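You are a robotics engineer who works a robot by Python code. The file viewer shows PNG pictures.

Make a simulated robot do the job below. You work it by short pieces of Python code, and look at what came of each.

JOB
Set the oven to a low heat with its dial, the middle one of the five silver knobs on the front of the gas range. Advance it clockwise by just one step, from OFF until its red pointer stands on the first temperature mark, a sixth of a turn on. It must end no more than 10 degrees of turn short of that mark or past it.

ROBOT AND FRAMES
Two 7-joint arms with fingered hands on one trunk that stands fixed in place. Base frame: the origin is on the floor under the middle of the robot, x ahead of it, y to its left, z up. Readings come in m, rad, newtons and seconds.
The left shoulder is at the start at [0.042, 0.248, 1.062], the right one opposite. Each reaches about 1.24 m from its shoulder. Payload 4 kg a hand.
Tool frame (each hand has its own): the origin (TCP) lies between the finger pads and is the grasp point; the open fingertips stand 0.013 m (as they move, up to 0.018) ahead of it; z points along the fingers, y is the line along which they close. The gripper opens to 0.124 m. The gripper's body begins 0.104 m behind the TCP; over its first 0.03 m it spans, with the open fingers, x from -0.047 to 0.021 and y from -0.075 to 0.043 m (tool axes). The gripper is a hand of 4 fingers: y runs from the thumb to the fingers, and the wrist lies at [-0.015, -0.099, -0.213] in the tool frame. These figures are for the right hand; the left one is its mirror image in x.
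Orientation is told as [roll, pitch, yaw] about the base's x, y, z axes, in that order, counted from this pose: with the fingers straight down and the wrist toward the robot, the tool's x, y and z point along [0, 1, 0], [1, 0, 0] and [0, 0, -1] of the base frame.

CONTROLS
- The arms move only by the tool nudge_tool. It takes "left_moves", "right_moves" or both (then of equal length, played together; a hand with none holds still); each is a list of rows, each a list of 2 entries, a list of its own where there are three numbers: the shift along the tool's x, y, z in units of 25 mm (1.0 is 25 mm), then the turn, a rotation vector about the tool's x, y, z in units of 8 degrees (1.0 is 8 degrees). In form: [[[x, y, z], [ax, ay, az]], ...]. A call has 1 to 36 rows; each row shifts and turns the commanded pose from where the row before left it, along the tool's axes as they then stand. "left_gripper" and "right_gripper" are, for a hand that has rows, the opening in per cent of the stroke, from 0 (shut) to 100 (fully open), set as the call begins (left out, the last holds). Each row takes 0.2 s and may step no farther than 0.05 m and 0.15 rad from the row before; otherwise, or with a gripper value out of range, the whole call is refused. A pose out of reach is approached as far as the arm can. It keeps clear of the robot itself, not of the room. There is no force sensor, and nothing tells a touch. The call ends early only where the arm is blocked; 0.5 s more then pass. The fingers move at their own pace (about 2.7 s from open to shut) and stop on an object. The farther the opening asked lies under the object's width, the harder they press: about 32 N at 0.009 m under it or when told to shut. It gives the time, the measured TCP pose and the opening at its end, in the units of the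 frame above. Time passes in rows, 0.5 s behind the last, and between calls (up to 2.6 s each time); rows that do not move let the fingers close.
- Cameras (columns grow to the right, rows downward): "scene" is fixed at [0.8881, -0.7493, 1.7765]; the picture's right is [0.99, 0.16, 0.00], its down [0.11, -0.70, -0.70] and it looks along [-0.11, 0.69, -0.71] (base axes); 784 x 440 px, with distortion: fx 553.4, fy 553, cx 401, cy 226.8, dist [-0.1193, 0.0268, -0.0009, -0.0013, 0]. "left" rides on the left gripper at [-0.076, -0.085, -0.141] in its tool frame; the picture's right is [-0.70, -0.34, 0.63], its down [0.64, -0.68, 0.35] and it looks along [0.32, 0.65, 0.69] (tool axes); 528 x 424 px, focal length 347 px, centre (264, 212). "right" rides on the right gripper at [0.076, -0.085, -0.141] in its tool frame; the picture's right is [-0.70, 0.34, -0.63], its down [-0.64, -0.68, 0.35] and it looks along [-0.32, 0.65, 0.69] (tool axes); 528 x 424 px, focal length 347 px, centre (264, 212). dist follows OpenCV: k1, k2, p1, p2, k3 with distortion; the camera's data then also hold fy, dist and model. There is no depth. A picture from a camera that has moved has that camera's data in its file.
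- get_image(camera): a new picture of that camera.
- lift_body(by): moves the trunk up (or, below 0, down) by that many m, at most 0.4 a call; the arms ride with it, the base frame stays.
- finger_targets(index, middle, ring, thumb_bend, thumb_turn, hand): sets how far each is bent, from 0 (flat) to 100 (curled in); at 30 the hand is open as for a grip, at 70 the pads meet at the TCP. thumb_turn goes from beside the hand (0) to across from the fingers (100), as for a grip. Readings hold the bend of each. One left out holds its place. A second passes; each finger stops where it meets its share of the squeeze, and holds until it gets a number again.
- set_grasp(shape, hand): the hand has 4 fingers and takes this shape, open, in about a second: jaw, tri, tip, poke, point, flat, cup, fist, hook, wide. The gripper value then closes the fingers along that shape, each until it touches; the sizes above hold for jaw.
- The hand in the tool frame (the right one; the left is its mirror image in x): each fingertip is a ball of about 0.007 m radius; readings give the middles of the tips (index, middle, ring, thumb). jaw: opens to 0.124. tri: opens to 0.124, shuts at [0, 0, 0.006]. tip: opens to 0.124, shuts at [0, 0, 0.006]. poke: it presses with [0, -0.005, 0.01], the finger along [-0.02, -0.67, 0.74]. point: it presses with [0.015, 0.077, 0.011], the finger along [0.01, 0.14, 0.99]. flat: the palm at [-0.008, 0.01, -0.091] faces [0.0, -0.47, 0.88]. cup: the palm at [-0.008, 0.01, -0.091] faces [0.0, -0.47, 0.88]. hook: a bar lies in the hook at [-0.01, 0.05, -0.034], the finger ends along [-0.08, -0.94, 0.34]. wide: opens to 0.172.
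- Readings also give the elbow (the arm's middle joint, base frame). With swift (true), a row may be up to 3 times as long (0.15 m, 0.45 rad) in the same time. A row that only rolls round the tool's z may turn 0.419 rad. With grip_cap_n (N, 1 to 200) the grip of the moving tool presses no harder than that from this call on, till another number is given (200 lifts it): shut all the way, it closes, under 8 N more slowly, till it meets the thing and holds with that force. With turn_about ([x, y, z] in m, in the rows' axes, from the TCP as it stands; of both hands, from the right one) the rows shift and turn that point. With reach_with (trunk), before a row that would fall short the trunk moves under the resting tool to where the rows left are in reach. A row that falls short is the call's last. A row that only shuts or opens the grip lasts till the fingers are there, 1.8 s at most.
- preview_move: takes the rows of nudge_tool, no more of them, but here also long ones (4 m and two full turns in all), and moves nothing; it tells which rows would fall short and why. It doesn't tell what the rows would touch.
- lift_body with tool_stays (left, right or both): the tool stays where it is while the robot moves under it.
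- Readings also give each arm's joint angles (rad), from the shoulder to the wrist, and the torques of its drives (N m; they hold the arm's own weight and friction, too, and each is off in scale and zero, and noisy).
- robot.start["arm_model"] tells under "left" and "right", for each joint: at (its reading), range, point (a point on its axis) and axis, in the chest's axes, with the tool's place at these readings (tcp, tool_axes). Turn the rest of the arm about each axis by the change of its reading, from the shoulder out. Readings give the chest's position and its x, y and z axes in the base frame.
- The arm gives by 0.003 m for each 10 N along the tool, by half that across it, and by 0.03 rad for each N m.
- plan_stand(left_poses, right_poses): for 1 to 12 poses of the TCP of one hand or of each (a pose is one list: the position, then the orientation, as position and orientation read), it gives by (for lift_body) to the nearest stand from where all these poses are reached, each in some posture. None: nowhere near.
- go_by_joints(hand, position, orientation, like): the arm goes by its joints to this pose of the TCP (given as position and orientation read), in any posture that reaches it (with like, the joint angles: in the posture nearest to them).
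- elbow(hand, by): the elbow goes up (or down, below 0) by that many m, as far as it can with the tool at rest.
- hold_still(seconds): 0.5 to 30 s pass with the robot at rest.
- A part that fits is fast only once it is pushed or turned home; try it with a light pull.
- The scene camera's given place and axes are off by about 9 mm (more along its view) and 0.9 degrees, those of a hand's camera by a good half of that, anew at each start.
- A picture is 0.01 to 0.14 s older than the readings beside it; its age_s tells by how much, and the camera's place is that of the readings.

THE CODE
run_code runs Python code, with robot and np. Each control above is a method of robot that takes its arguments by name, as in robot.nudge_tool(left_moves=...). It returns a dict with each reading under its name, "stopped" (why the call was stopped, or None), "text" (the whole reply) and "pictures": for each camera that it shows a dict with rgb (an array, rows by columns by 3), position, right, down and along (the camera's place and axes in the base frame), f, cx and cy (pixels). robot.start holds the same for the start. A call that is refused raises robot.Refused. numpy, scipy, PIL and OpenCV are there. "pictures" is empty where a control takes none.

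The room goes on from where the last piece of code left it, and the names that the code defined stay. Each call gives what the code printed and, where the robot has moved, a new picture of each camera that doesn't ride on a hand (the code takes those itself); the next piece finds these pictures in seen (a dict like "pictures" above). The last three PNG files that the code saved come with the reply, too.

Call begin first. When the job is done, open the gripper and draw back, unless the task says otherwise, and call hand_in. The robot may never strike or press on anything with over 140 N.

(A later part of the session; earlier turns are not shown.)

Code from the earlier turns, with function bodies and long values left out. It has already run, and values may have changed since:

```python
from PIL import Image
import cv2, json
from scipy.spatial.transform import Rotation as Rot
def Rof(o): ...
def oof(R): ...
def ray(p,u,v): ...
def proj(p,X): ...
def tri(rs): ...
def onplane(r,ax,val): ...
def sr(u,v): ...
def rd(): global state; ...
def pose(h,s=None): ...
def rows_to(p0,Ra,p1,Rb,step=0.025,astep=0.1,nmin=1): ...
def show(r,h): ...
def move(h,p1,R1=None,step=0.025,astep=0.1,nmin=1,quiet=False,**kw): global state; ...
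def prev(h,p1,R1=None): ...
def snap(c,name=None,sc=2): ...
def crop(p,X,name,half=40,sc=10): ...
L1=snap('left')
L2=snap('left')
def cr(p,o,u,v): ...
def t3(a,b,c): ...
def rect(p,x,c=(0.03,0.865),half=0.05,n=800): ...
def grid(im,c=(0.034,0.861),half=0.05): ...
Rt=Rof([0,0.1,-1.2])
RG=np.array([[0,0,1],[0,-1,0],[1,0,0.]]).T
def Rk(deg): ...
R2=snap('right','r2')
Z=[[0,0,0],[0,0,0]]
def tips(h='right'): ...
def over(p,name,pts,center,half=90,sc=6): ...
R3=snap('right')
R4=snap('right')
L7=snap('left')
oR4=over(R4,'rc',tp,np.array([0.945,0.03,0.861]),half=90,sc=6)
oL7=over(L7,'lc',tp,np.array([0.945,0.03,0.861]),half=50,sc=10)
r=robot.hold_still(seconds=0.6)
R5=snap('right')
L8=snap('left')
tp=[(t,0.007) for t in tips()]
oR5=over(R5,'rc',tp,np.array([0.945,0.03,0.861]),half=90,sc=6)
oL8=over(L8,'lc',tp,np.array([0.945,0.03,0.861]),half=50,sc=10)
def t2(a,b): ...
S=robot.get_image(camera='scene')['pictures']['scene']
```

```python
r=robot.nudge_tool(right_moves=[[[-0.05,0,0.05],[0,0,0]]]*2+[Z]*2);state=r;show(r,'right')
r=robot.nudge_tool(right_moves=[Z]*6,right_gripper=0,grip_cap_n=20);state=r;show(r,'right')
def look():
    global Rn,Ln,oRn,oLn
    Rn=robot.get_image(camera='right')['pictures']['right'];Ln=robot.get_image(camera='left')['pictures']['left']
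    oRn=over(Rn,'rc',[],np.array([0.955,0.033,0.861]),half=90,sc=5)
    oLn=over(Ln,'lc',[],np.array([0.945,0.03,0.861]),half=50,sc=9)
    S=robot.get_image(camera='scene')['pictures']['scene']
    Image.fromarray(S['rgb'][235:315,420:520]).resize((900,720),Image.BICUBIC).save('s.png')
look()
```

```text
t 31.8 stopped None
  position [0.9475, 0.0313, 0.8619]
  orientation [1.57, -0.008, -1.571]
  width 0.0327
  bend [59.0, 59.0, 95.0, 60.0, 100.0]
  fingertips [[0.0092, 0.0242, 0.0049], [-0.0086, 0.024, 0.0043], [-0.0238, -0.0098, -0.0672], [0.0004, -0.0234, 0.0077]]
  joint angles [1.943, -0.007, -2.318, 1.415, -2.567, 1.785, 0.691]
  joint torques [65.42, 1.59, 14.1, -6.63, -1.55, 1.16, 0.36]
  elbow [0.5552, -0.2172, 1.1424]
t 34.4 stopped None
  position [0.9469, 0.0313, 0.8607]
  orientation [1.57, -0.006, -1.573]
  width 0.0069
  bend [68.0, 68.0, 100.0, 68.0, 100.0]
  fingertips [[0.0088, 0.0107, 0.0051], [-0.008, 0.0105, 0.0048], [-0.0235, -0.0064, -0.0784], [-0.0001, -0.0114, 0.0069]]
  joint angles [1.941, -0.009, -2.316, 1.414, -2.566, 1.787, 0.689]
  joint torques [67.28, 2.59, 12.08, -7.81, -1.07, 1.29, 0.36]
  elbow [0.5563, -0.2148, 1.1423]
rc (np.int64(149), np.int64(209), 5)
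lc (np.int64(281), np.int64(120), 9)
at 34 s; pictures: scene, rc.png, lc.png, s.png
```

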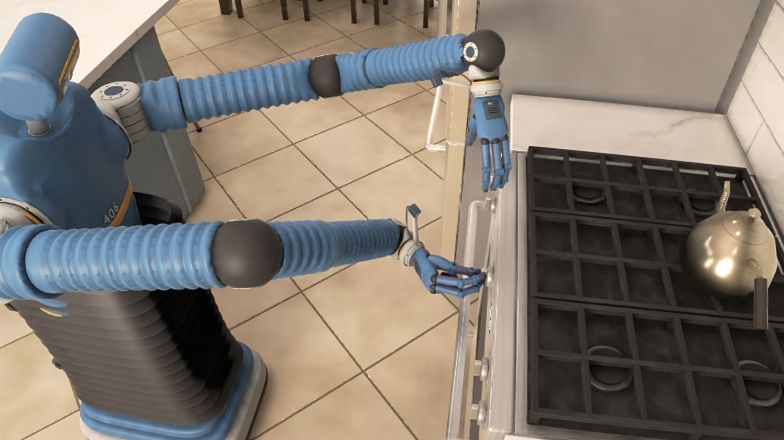

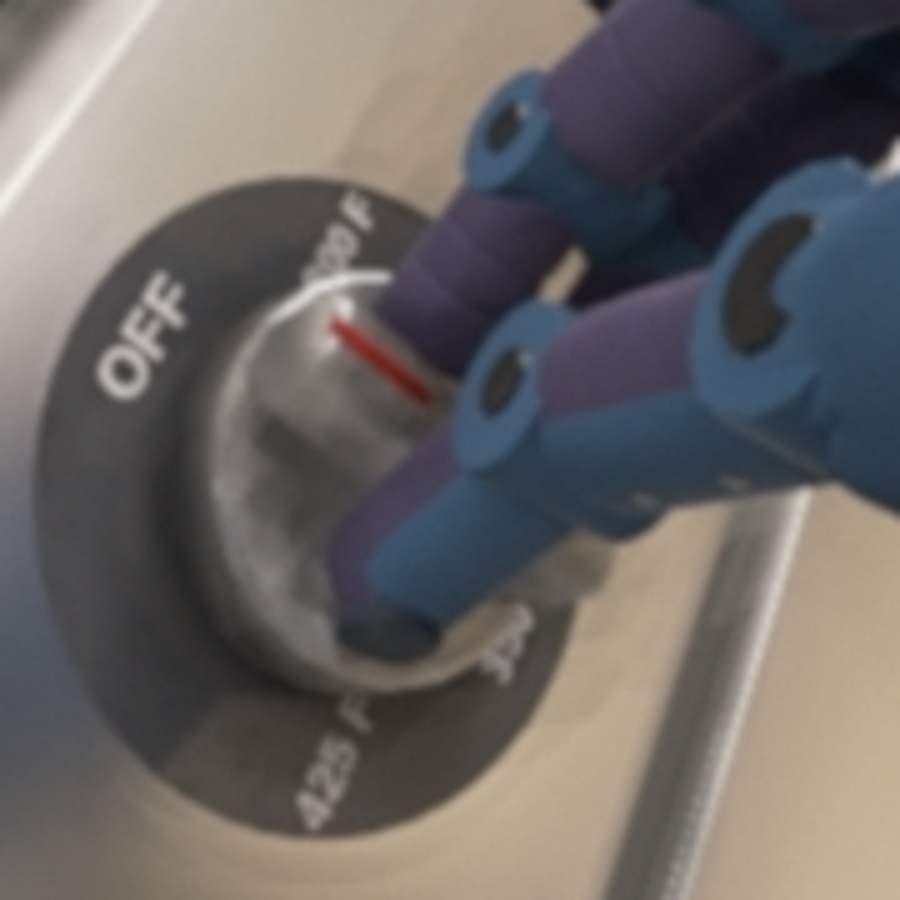

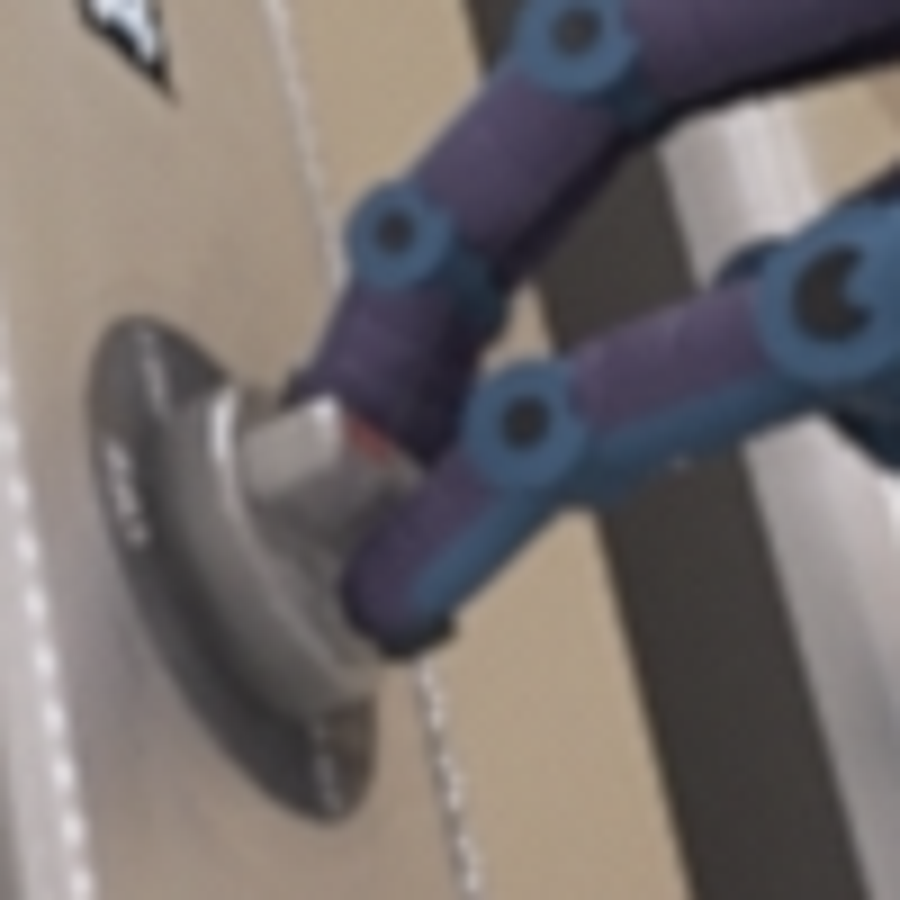

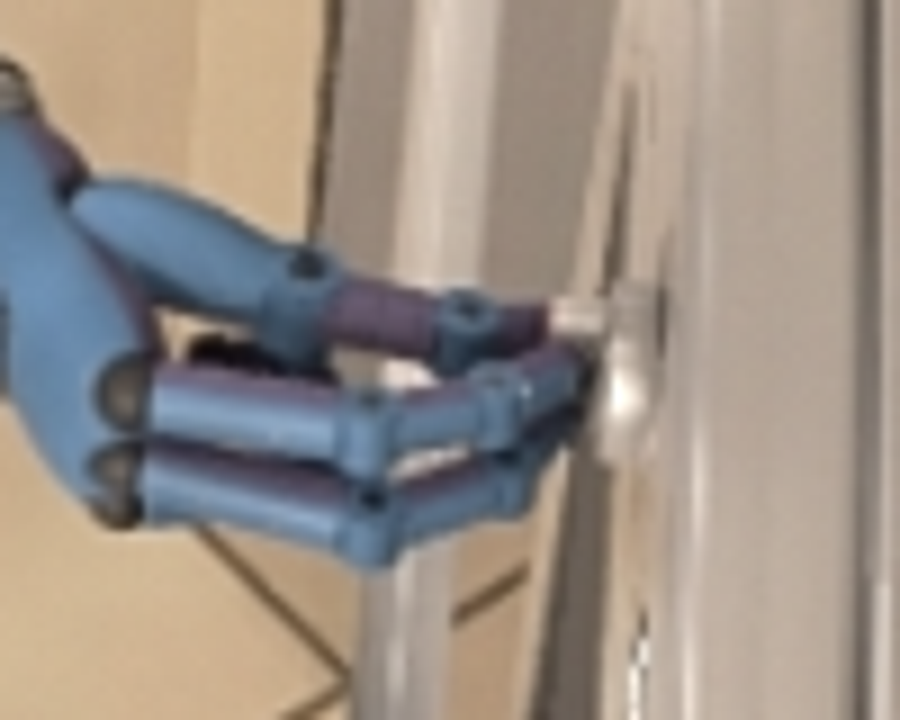

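```python
def pointer(p,x=0.949,c=(0.033,0.861),half=0.035,n=350):
    im=rect(p,x,c,half,n).astype(float)
    red=(im[...,0]-(im[...,1]+im[...,2])/2)/(im.sum(2)/3+20)
    m=red>max(0.3,0.55*red.max())
    if m.sum()<20: return None
    v,u=np.nonzero(m);w=red[m];s=2*half/(n-1)
    P=np.stack([(u-(n-1)/2)*s,-(v-(n-1)/2)*s],1);mu=(P*w[:,None]).sum(0)/w.sum()
    ev,V=np.linalg.eigh(np.cov((P-mu).T,aweights=w));d=V[:,1]*np.sign(V[:,1]@mu)
    return dict(axis=round(float(np.degrees(np.arctan2(d[0],d[1]))),1),cen=round(float(np.degrees(np.arctan2(*mu))),1),mu=mu,len=round(float(np.sqrt(12*ev[1])),4))
for p in (L1,L2,R2,R3,R4,Rn): print(pointer(p))
def turn(deg,n):
    global state
    r=robot.nudge_tool(right_moves=[[[0,0,0],[0,0,deg/n/8]]]*n+[Z]*2);state=r;show(r,'right')
    print('roll',np.degrees(Rot.from_matrix(RG.T@pose('right')[1]).as_rotvec()))
turn(15,6);look();print(pointer(Rn))
```

```text
{'axis': 0.0, 'cen': -3.4, 'mu': array([-0.0008,  0.0128]), 'len': 0.011}
{'axis': 0.9, 'cen': -5.3, 'mu': array([-0.0013,  0.0136]), 'len': 0.0112}
{'axis': -0.3, 'cen': 1.6, 'mu': array([0.0004, 0.0131]), 'len': 0.0109}
{'axis': -0.5, 'cen': 2.1, 'mu': array([0.0005, 0.0139]), 'len': 0.0111}
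{'axis': 0.0, 'cen': -4.0, 'mu': array([-0.001 ,  0.0139]), 'len': 0.0111}
{'axis': -0.4, 'cen': -1.8, 'mu': array([-0.0004,  0.0146]), 'len': 0.0108}
t 36.1 stopped None
  position [0.9468, 0.0312, 0.8611]
  orientation [1.569, 0.259, -1.566]
  width 0.0069
  bend [68.0, 68.0, 100.0, 68.0, 100.0]
  fingertips [[0.009, 0.0096, 0.0045], [-0.008, 0.0105, 0.0048], [-0.0235, -0.0064, -0.0784], [-0.0007, -0.0107, 0.0064]]
  joint angles [1.916, 0.054, -2.203, 1.44, -2.545, 1.723, 0.833]
  joint torques [64.42, 3.15, 14.53, -7.54, -0.38, 1.31, 0.45]
  elbow [0.5581, -0.2458, 1.1328]
roll [ 0.2866 -0.1379 14.8393]
rc (np.int64(152), np.int64(209), 5)
lc (np.int64(281), np.int64(120), 9)
{'axis': 13.1, 'cen': 7.8, 'mu': array([0.0021, 0.0156]), 'len': 0.0108}
at 36 s; pictures: scene, rc.png, lc.png, s.png
```

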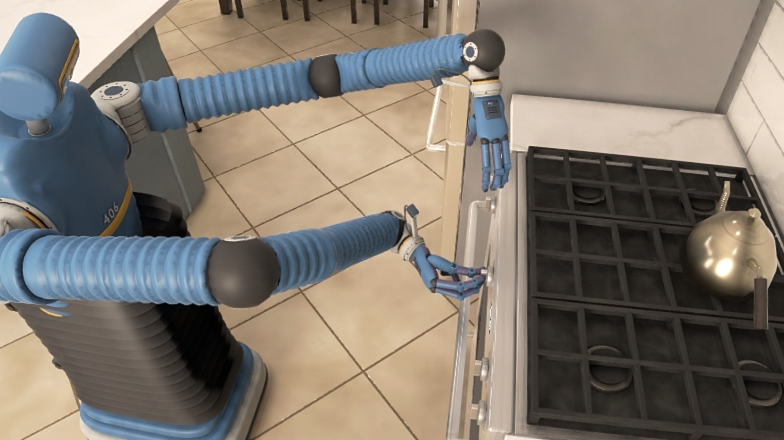

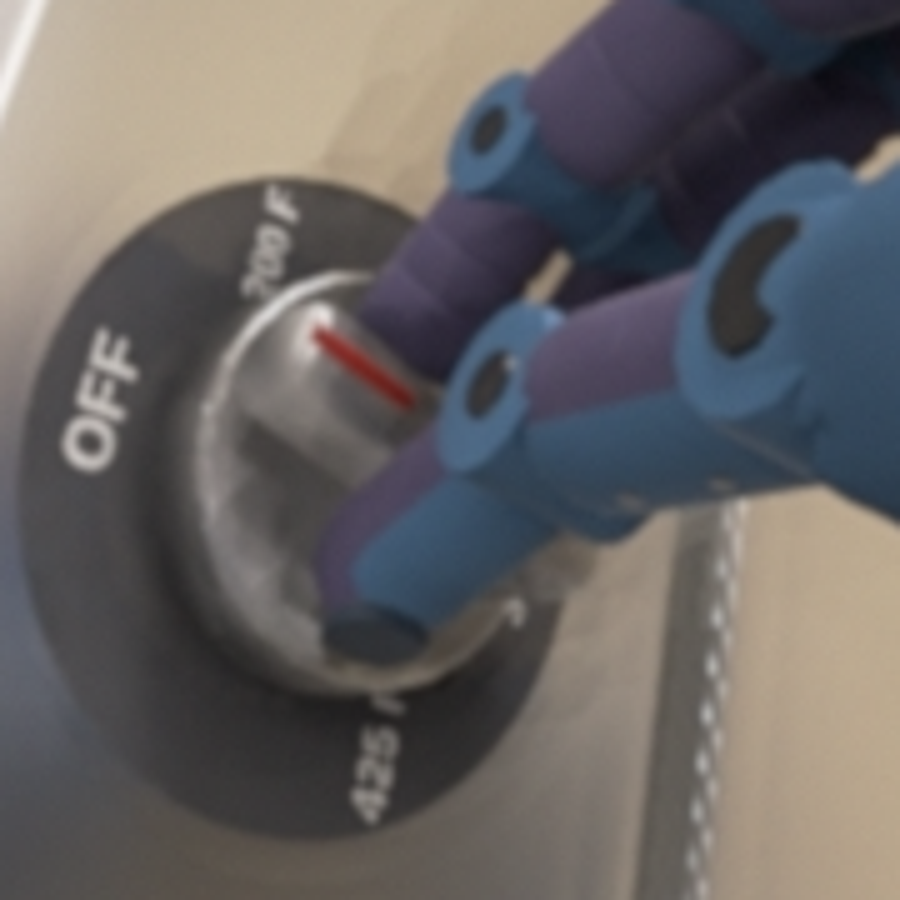

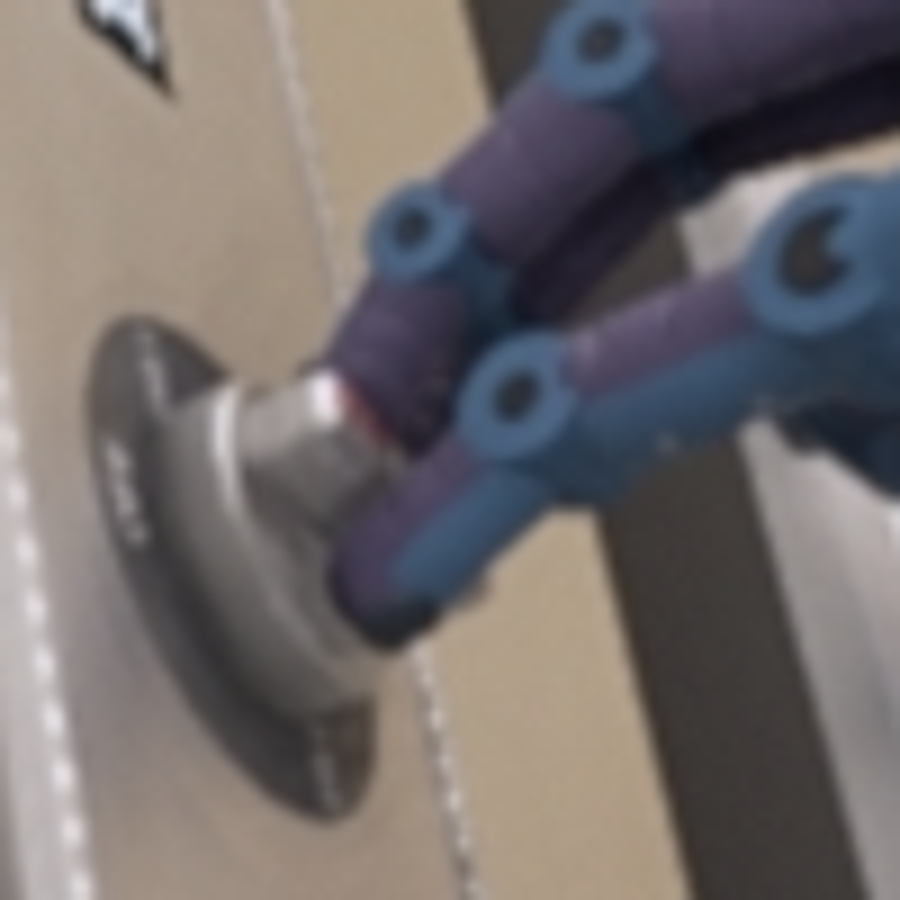

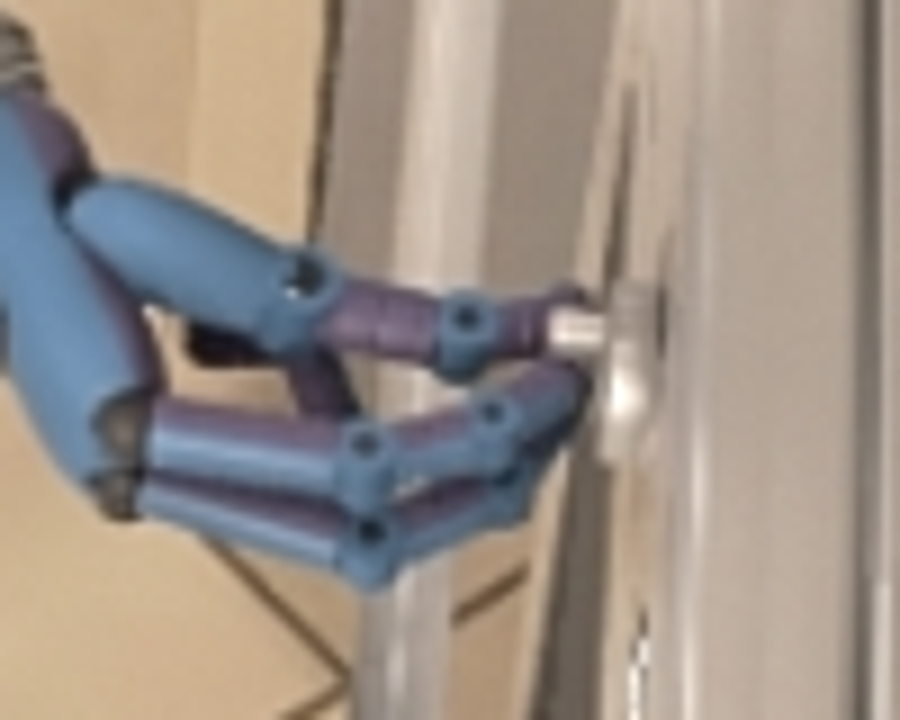

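```python
turn(30,10);look();print(pointer(Rn))
```

```text
t 38.6 stopped None
  position [0.9475, 0.0303, 0.8624]
  orientation [1.571, 0.784, -1.571]
  width 0.0073
  bend [68.0, 68.0, 100.0, 68.0, 100.0]
  fingertips [[0.0081, 0.0114, 0.0049], [-0.009, 0.0102, 0.0055], [-0.0235, -0.0064, -0.0784], [0.0002, -0.0108, 0.0068]]
  joint angles [1.85, 0.175, -1.99, 1.497, -2.515, 1.566, 1.101]
  joint torques [61.5, 1.79, 15.68, -5.16, -0.38, 0.95, 0.39]
  elbow [0.5592, -0.3053, 1.1035]
roll [-0.0156  0.0156 44.9199]
rc (np.int64(154), np.int64(209), 5)
lc (np.int64(281), np.int64(120), 9)
{'axis': 44.8, 'cen': 36.2, 'mu': array([0.0096, 0.0131]), 'len': 0.0113}
at 39 s; pictures: scene, rc.png, lc.png, s.png
```

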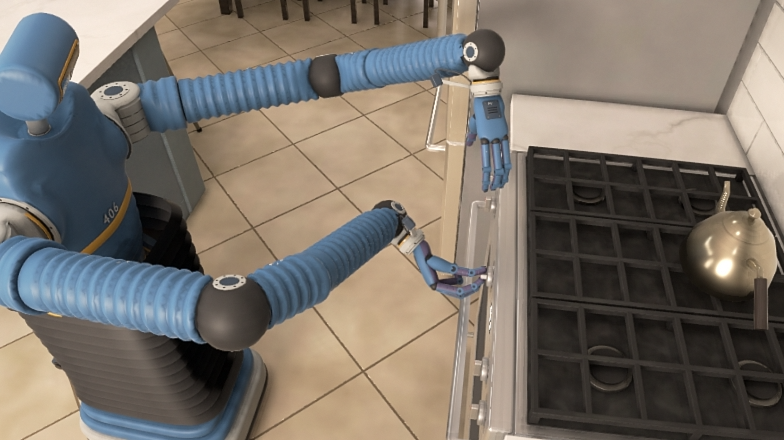

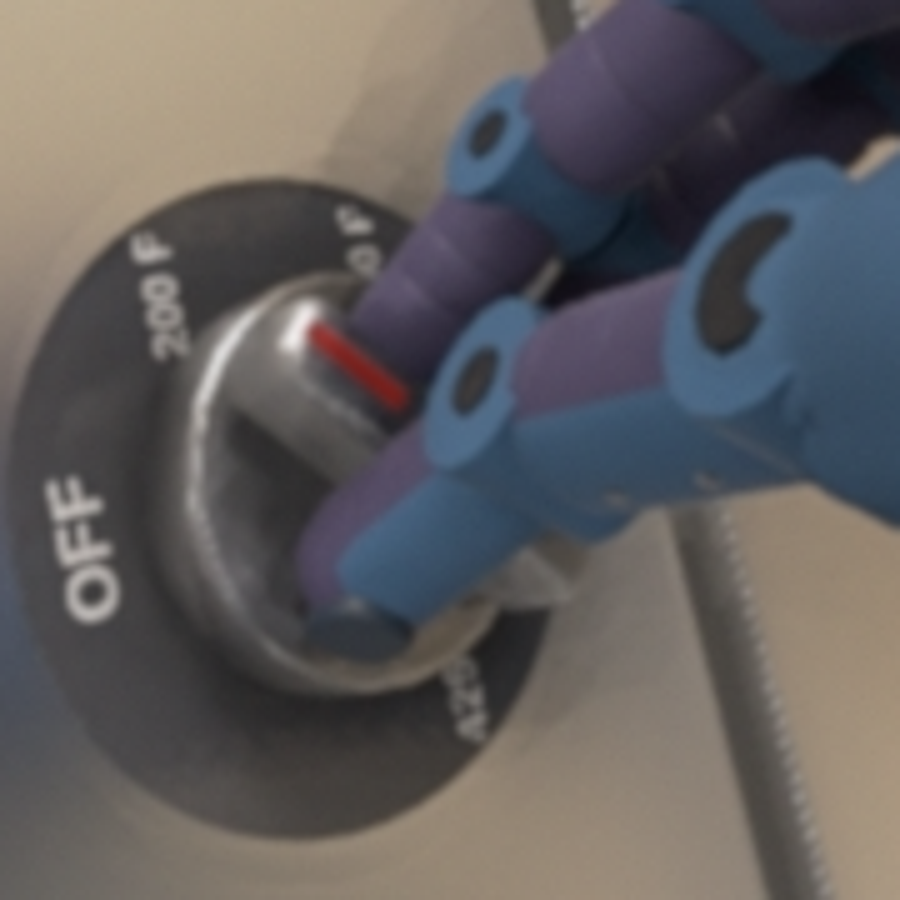

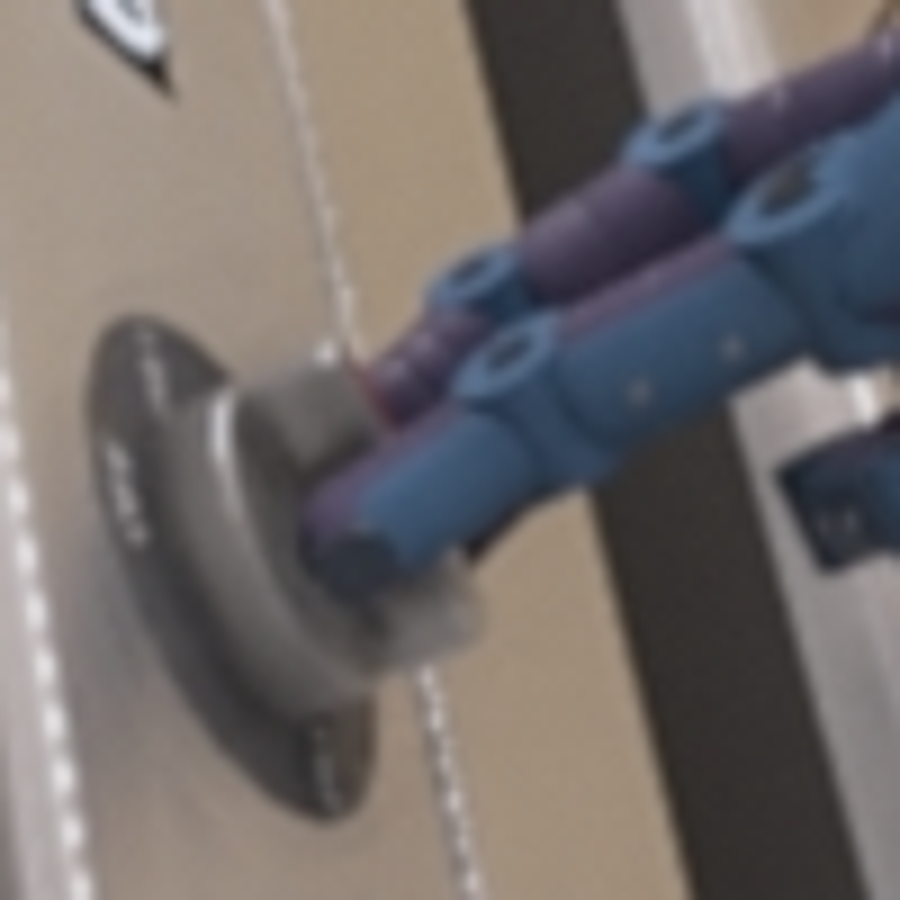

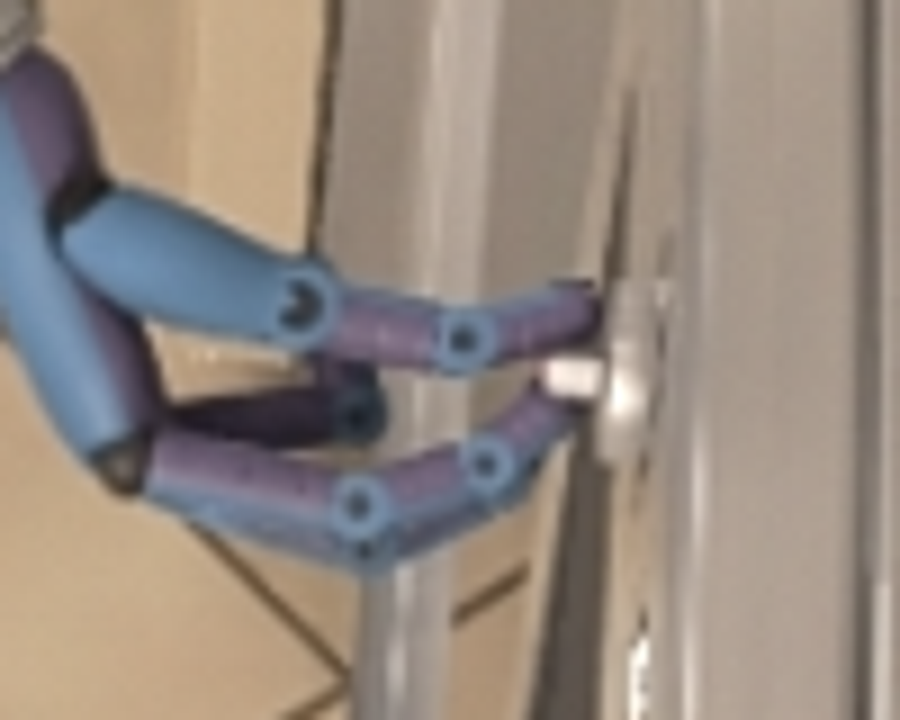

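```python
turn(15.3,6);look();print(pointer(Rn))
```

```text
t 40.4 stopped None
  position [0.9471, 0.0301, 0.8623]
  orientation [1.573, 1.045, -1.566]
  width 0.0074
  bend [68.0, 68.0, 100.0, 68.0, 100.0]
  fingertips [[0.0082, 0.0103, 0.0053], [-0.0089, 0.0105, 0.004], [-0.0235, -0.0064, -0.0784], [0.0002, -0.0108, 0.0068]]
  joint angles [1.819, 0.234, -1.904, 1.532, -2.508, 1.461, 1.241]
  joint torques [59.8, 1.9, 15.61, -3.8, -0.35, 0.42, 0.44]
  elbow [0.5545, -0.3351, 1.0888]
roll [ 0.1834 -0.029  59.8742]
rc (np.int64(154), np.int64(208), 5)
lc (np.int64(281), np.int64(120), 9)
{'axis': 61.4, 'cen': 50.6, 'mu': array([0.0125, 0.0103]), 'len': 0.0113}
at 40 s; pictures: scene, rc.png, lc.png, s.png
```

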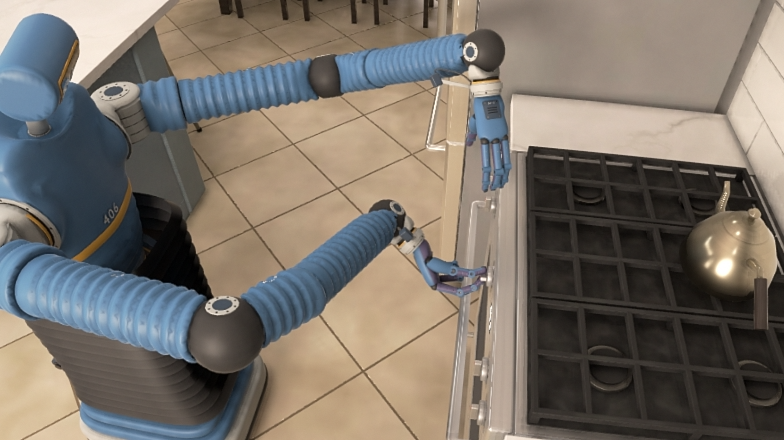

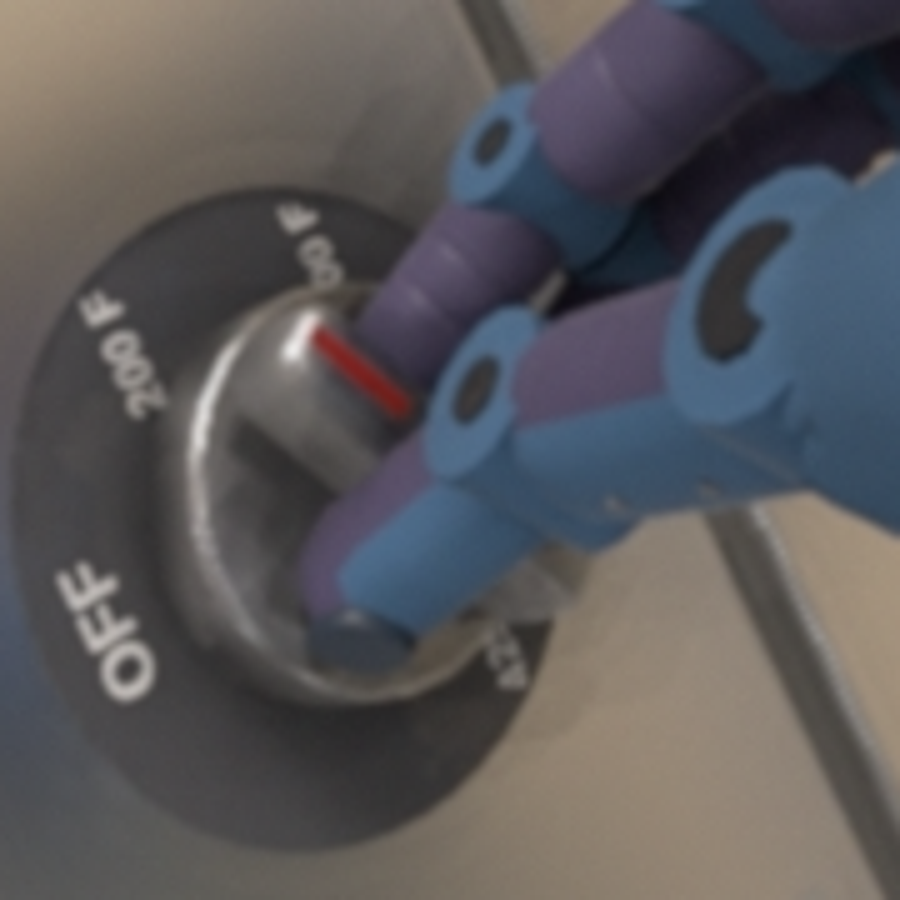

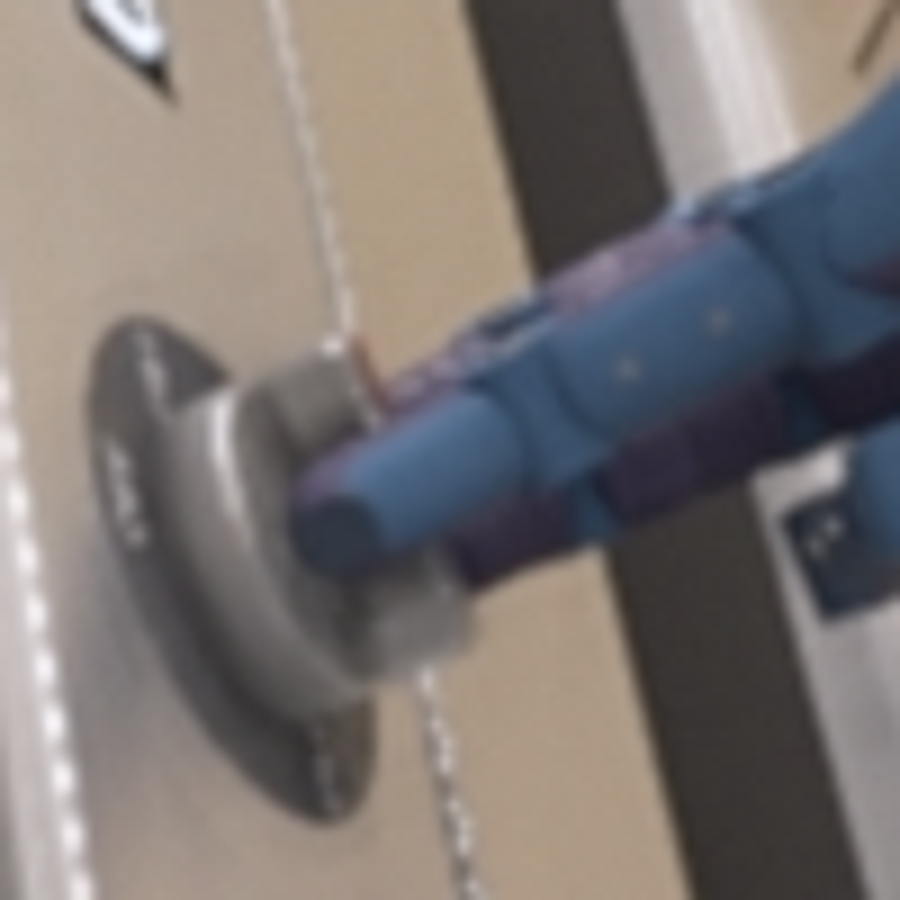

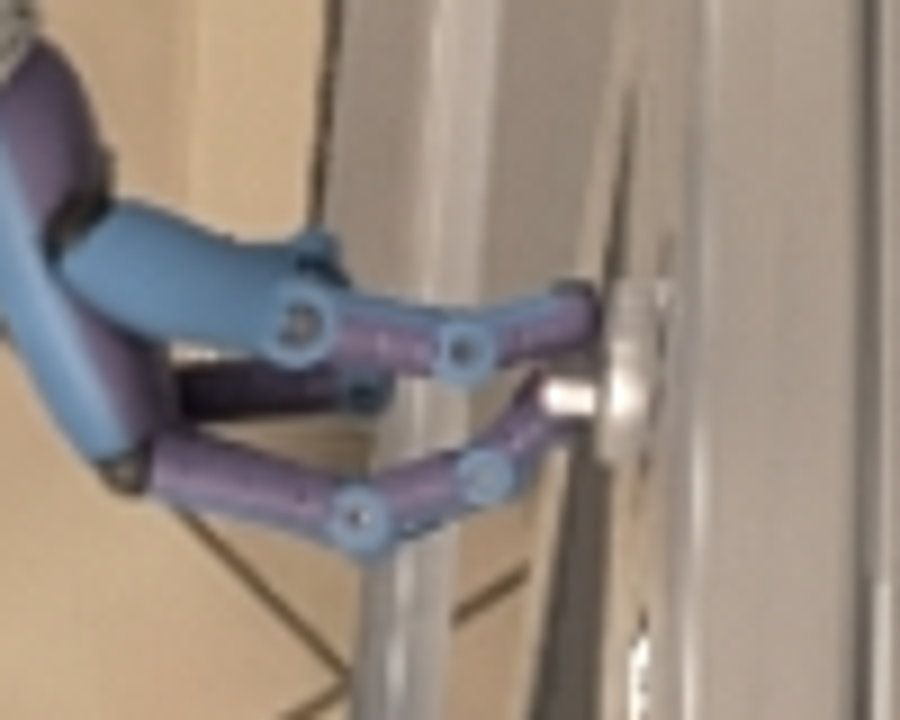

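```python
r=robot.nudge_tool(right_moves=[Z]*6,right_gripper=25);state=r;show(r,'right')
r=robot.nudge_tool(right_moves=[[[0,0,-0.2],[0,0,0]]]*4+[[[0,0,-0.6],[0,0,0]]]*6);state=r;show(r,'right')
look();print(pointer(Rn))
```

```text
t 42.8 stopped None
  position [0.947, 0.0288, 0.8602]
  orientation [1.576, 1.047, -1.567]
  width 0.0316
  bend [60.0, 60.0, 95.0, 60.0, 100.0]
  fingertips [[0.0092, 0.0218, 0.0047], [-0.0089, 0.0224, 0.0052], [-0.0236, -0.011, -0.0671], [0.0, -0.0245, 0.0072]]
  joint angles [1.817, 0.236, -1.904, 1.531, -2.51, 1.459, 1.241]
  joint torques [65.56, -0.31, 18.99, -3.39, -1.47, 0.78, 0.29]
  elbow [0.5587, -0.3345, 1.0844]
t 45.2 stopped None
  position [0.8361, 0.0303, 0.8604]
  orientation [1.573, 1.046, -1.567]
  width 0.0315
  bend [60.0, 60.0, 95.0, 60.0, 100.0]
  fingertips [[0.0092, 0.0218, 0.0047], [-0.0089, 0.0224, 0.0052], [-0.0236, -0.011, -0.0671], [0.0, -0.0245, 0.0072]]
  joint angles [1.827, 0.286, -1.902, 1.81, -2.519, 1.646, 1.368]
  joint torques [61.44, -1.72, 20.04, -3.42, -1.48, 0.96, 0.44]
  elbow [0.5515, -0.3616, 1.0927]
rc (np.int64(65), np.int64(235), 5)
lc (np.int64(281), np.int64(120), 9)
{'axis': 62.3, 'cen': 52.2, 'mu': array([0.0133, 0.0103]), 'len': 0.0106}
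at 45 s; pictures: scene, rc.png, lc.png, s.png
```

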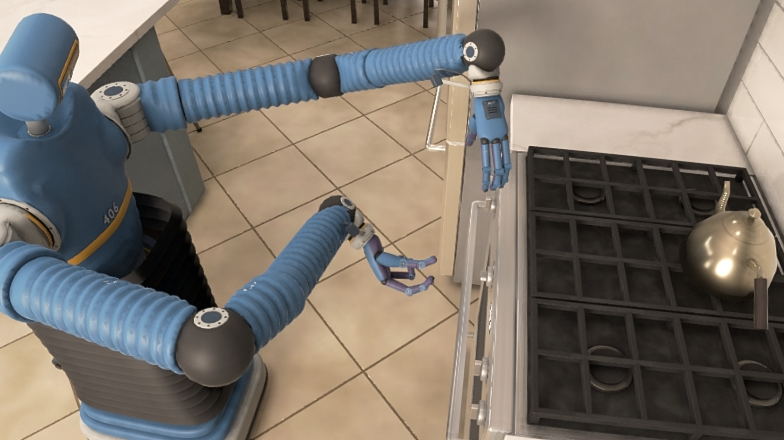

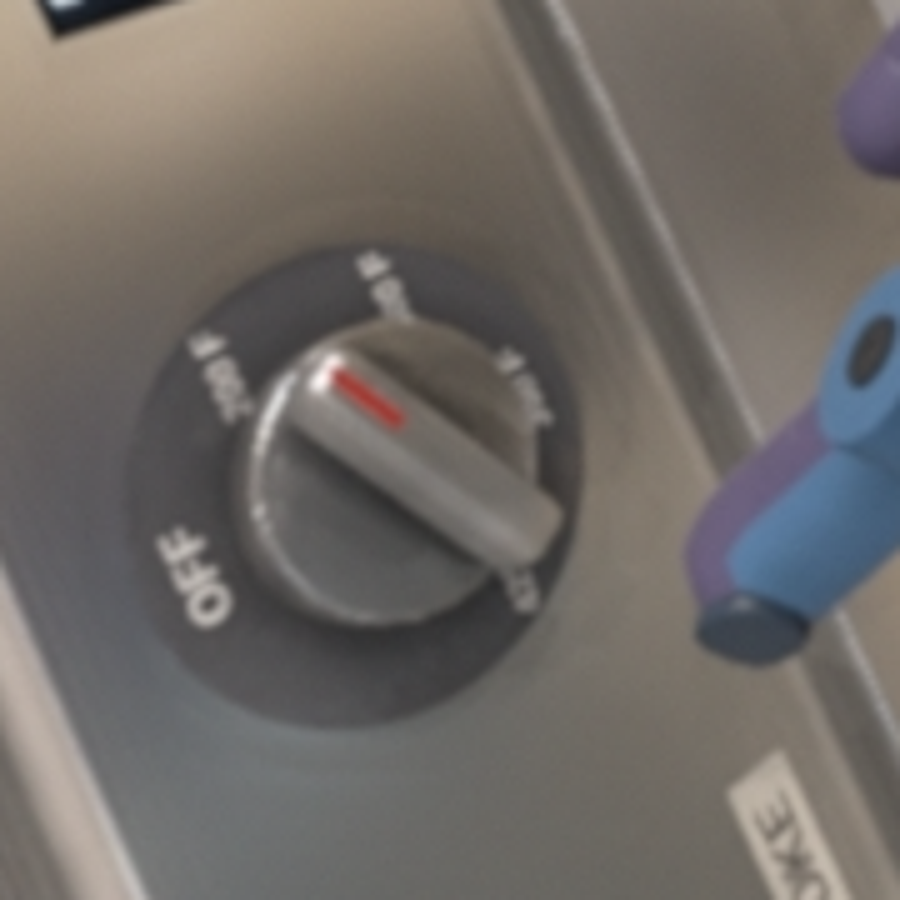

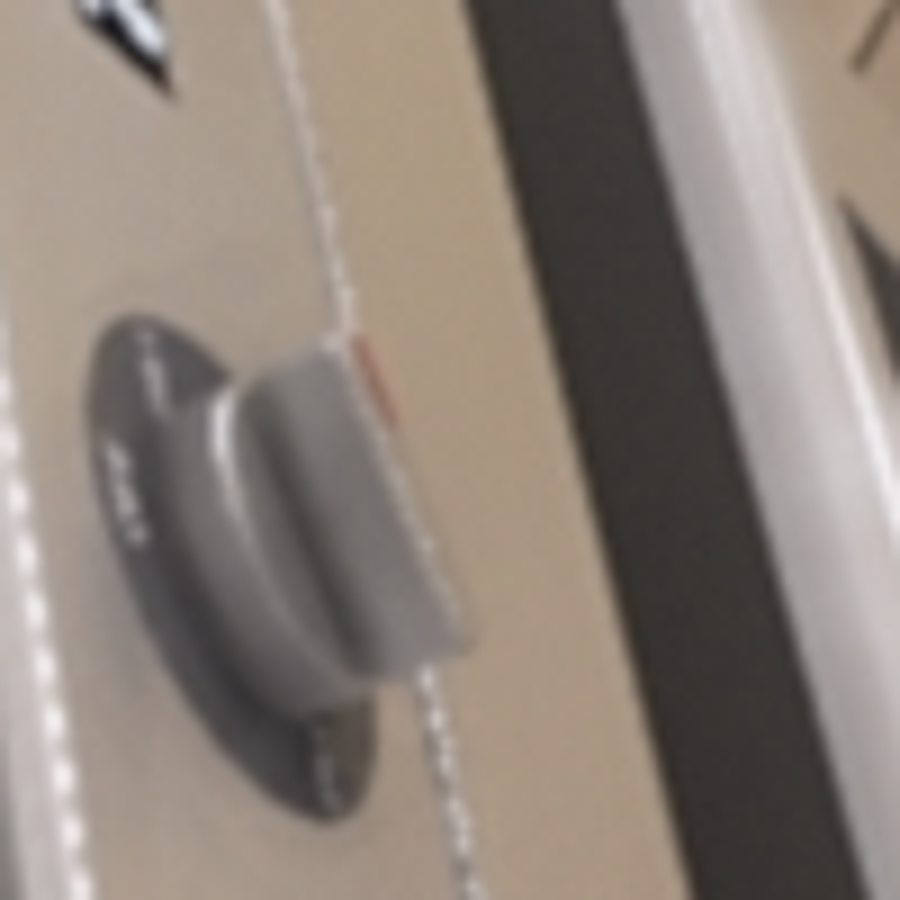

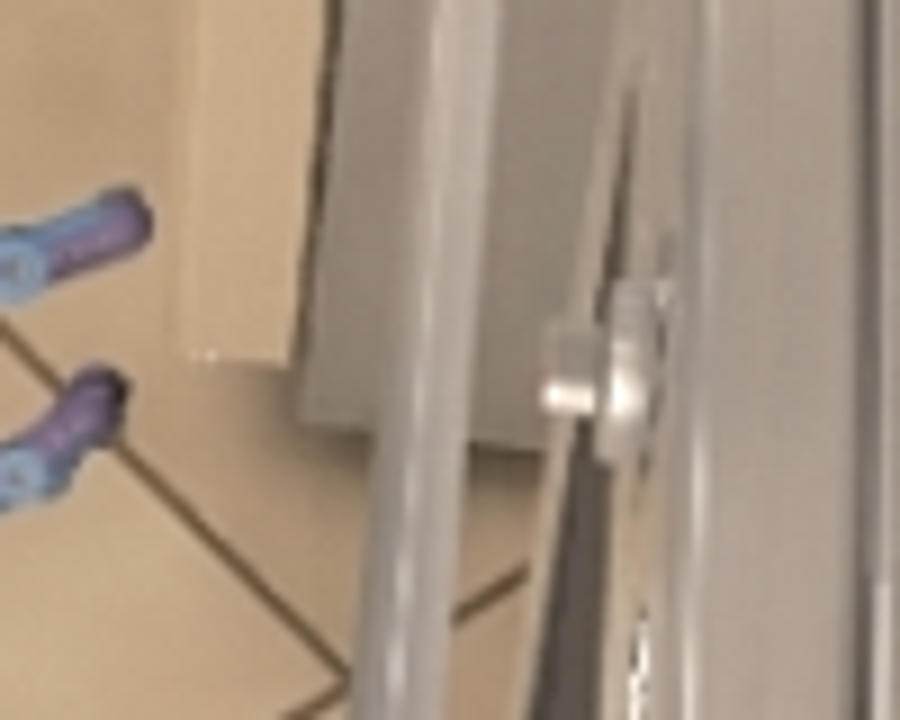

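```python
move('right',[0.77,0.0,0.89],Rk(65),quiet=True)
move('right',[0.76,-0.25,0.98],Rk(75),right_gripper=100)
move('left',[0.80,0.22,1.02],Rt,quiet=True)
move('left',[0.77,0.13,0.90],Rof([0,-0.7,0]))
state=robot.hold_still(seconds=2)
LF=snap('left');print(pointer(LF,x=0.948,c=(0.034,0.861)))
im=rect(LF,0.948,(0.034,0.861),n=700);im2=rect(LF,0.9745,(0.034,0.861),n=700)
for I in (im,im2):
    for a in (50,60,70):
        d=np.array([np.sin(np.radians(a)),-np.cos(np.radians(a))])
        cv2.line(I,tuple(int(t) for t in 350-d*(200 if a==60 else 0)),tuple(int(t) for t in 350+d*330),(0,255,0) if a==60 else (0,200,255),1)
Image.fromarray(np.hstack([im,im2])).save('rect.png')
RF=snap('right')
```

```text
t 50.0 stopped None
  position [0.7585, -0.2515, 0.981]
  orientation [1.574, 1.311, -1.574]
  width 0.1242
  bend [30.0, 30.0, 95.0, 30.0, 98.0]
  fingertips [[0.0082, 0.0688, 0.0055], [-0.0085, 0.0688, 0.0057], [-0.0236, -0.011, -0.0671], [0.0002, -0.0688, 0.0014]]
  joint angles [1.991, 0.96, -1.819, 2.253, -2.442, 1.415, 1.288]
  joint torques [44.52, -5.43, 18.96, -2.83, -1.34, 0.52, 0.33]
  elbow [0.3627, -0.6559, 1.1323]
t 55.1 stopped None
  position [0.7698, 0.1285, 0.9059]
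  orientation [-0.001, -0.702, -0.001]
  width 0.1236
  bend [30.0, 30.0, 30.0, 30.0, 98.0]
  fingertips [[-0.0087, 0.069, 0.0049], [0.0085, 0.0685, 0.0044], [0.026, 0.0698, 0.0001], [0.0, -0.0692, 0.0015]]
  joint angles [1.141, 0.726, -0.997, 2.199, 0.033, -1.396, 1.148]
  joint torques [45.51, 10.29, 11.64, 6.19, -1.23, 1.36, 0.13]
  elbow [0.3945, 0.5699, 0.8467]
{'axis': 63.1, 'cen': 64.8, 'mu': array([0.012 , 0.0056]), 'len': 0.0098}
at 57 s; pictures: scene, left.png, rect.png, right.png
```

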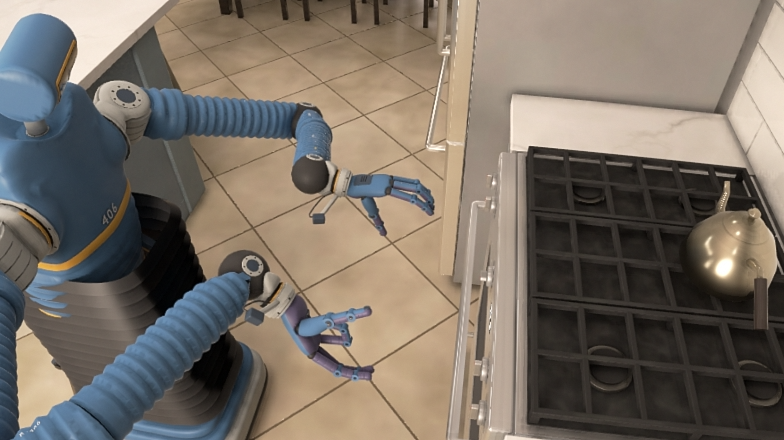

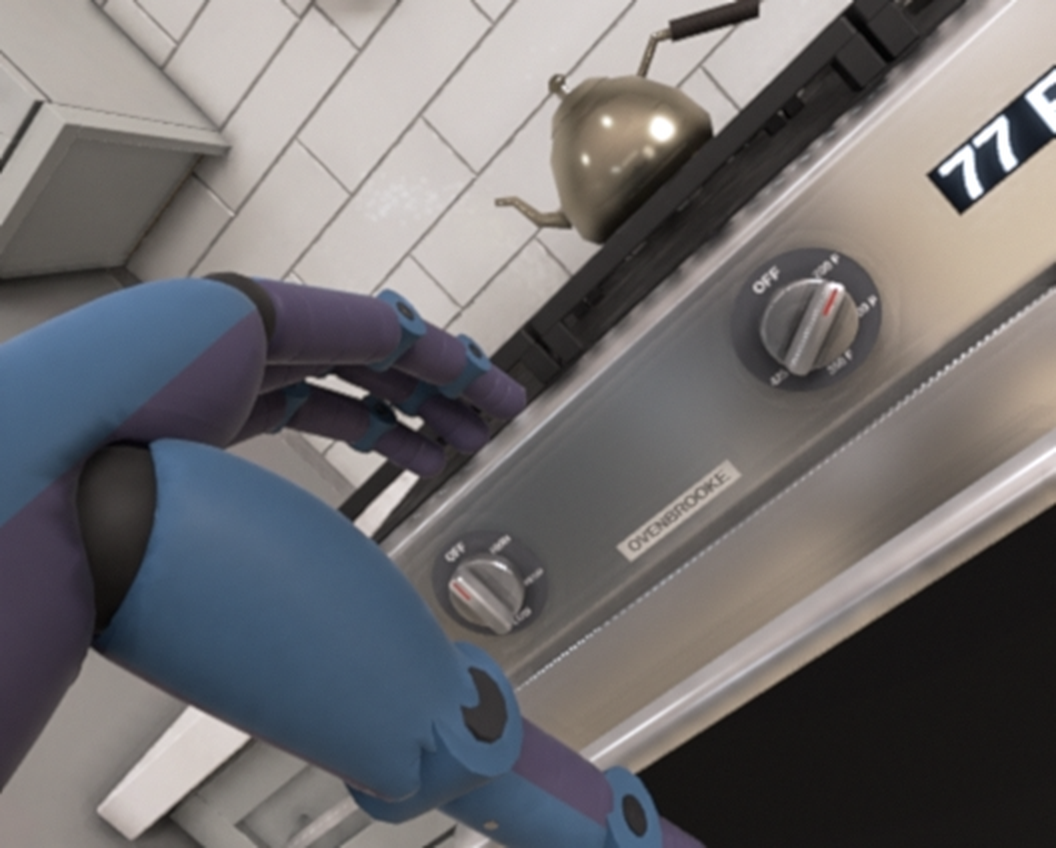

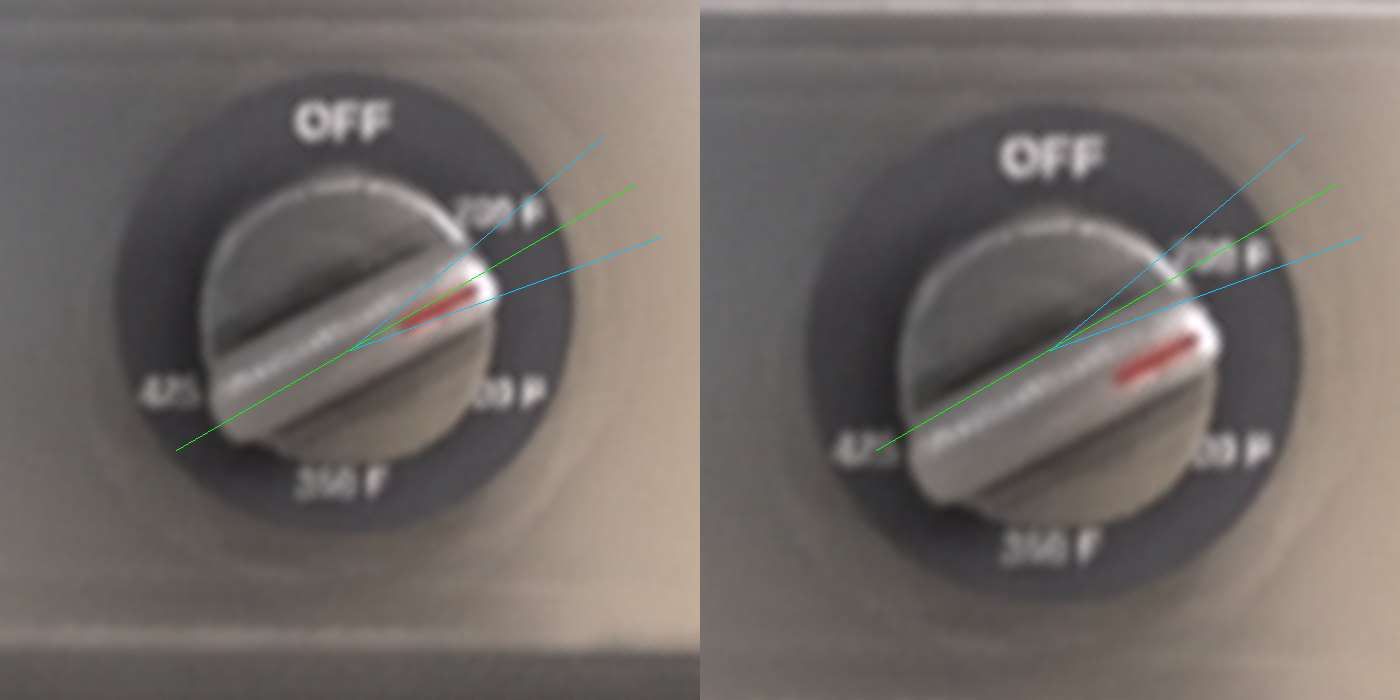

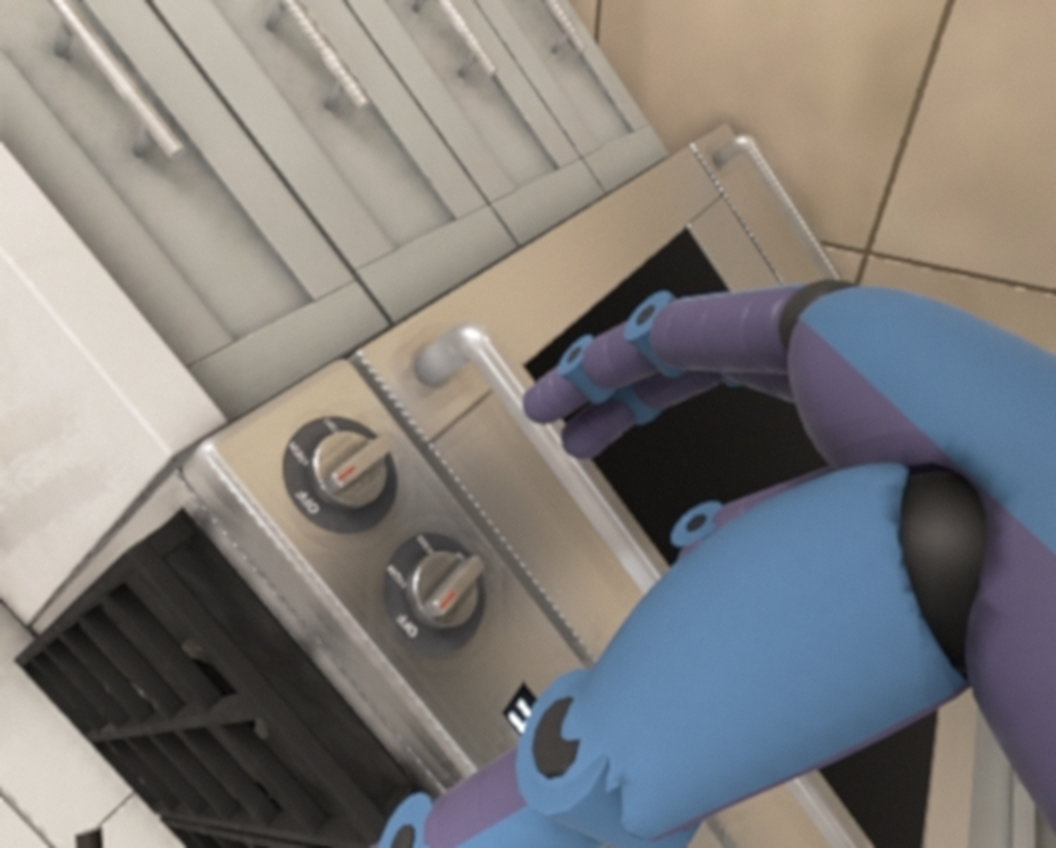

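Request:
hand_in()

```text
Handed in.
```

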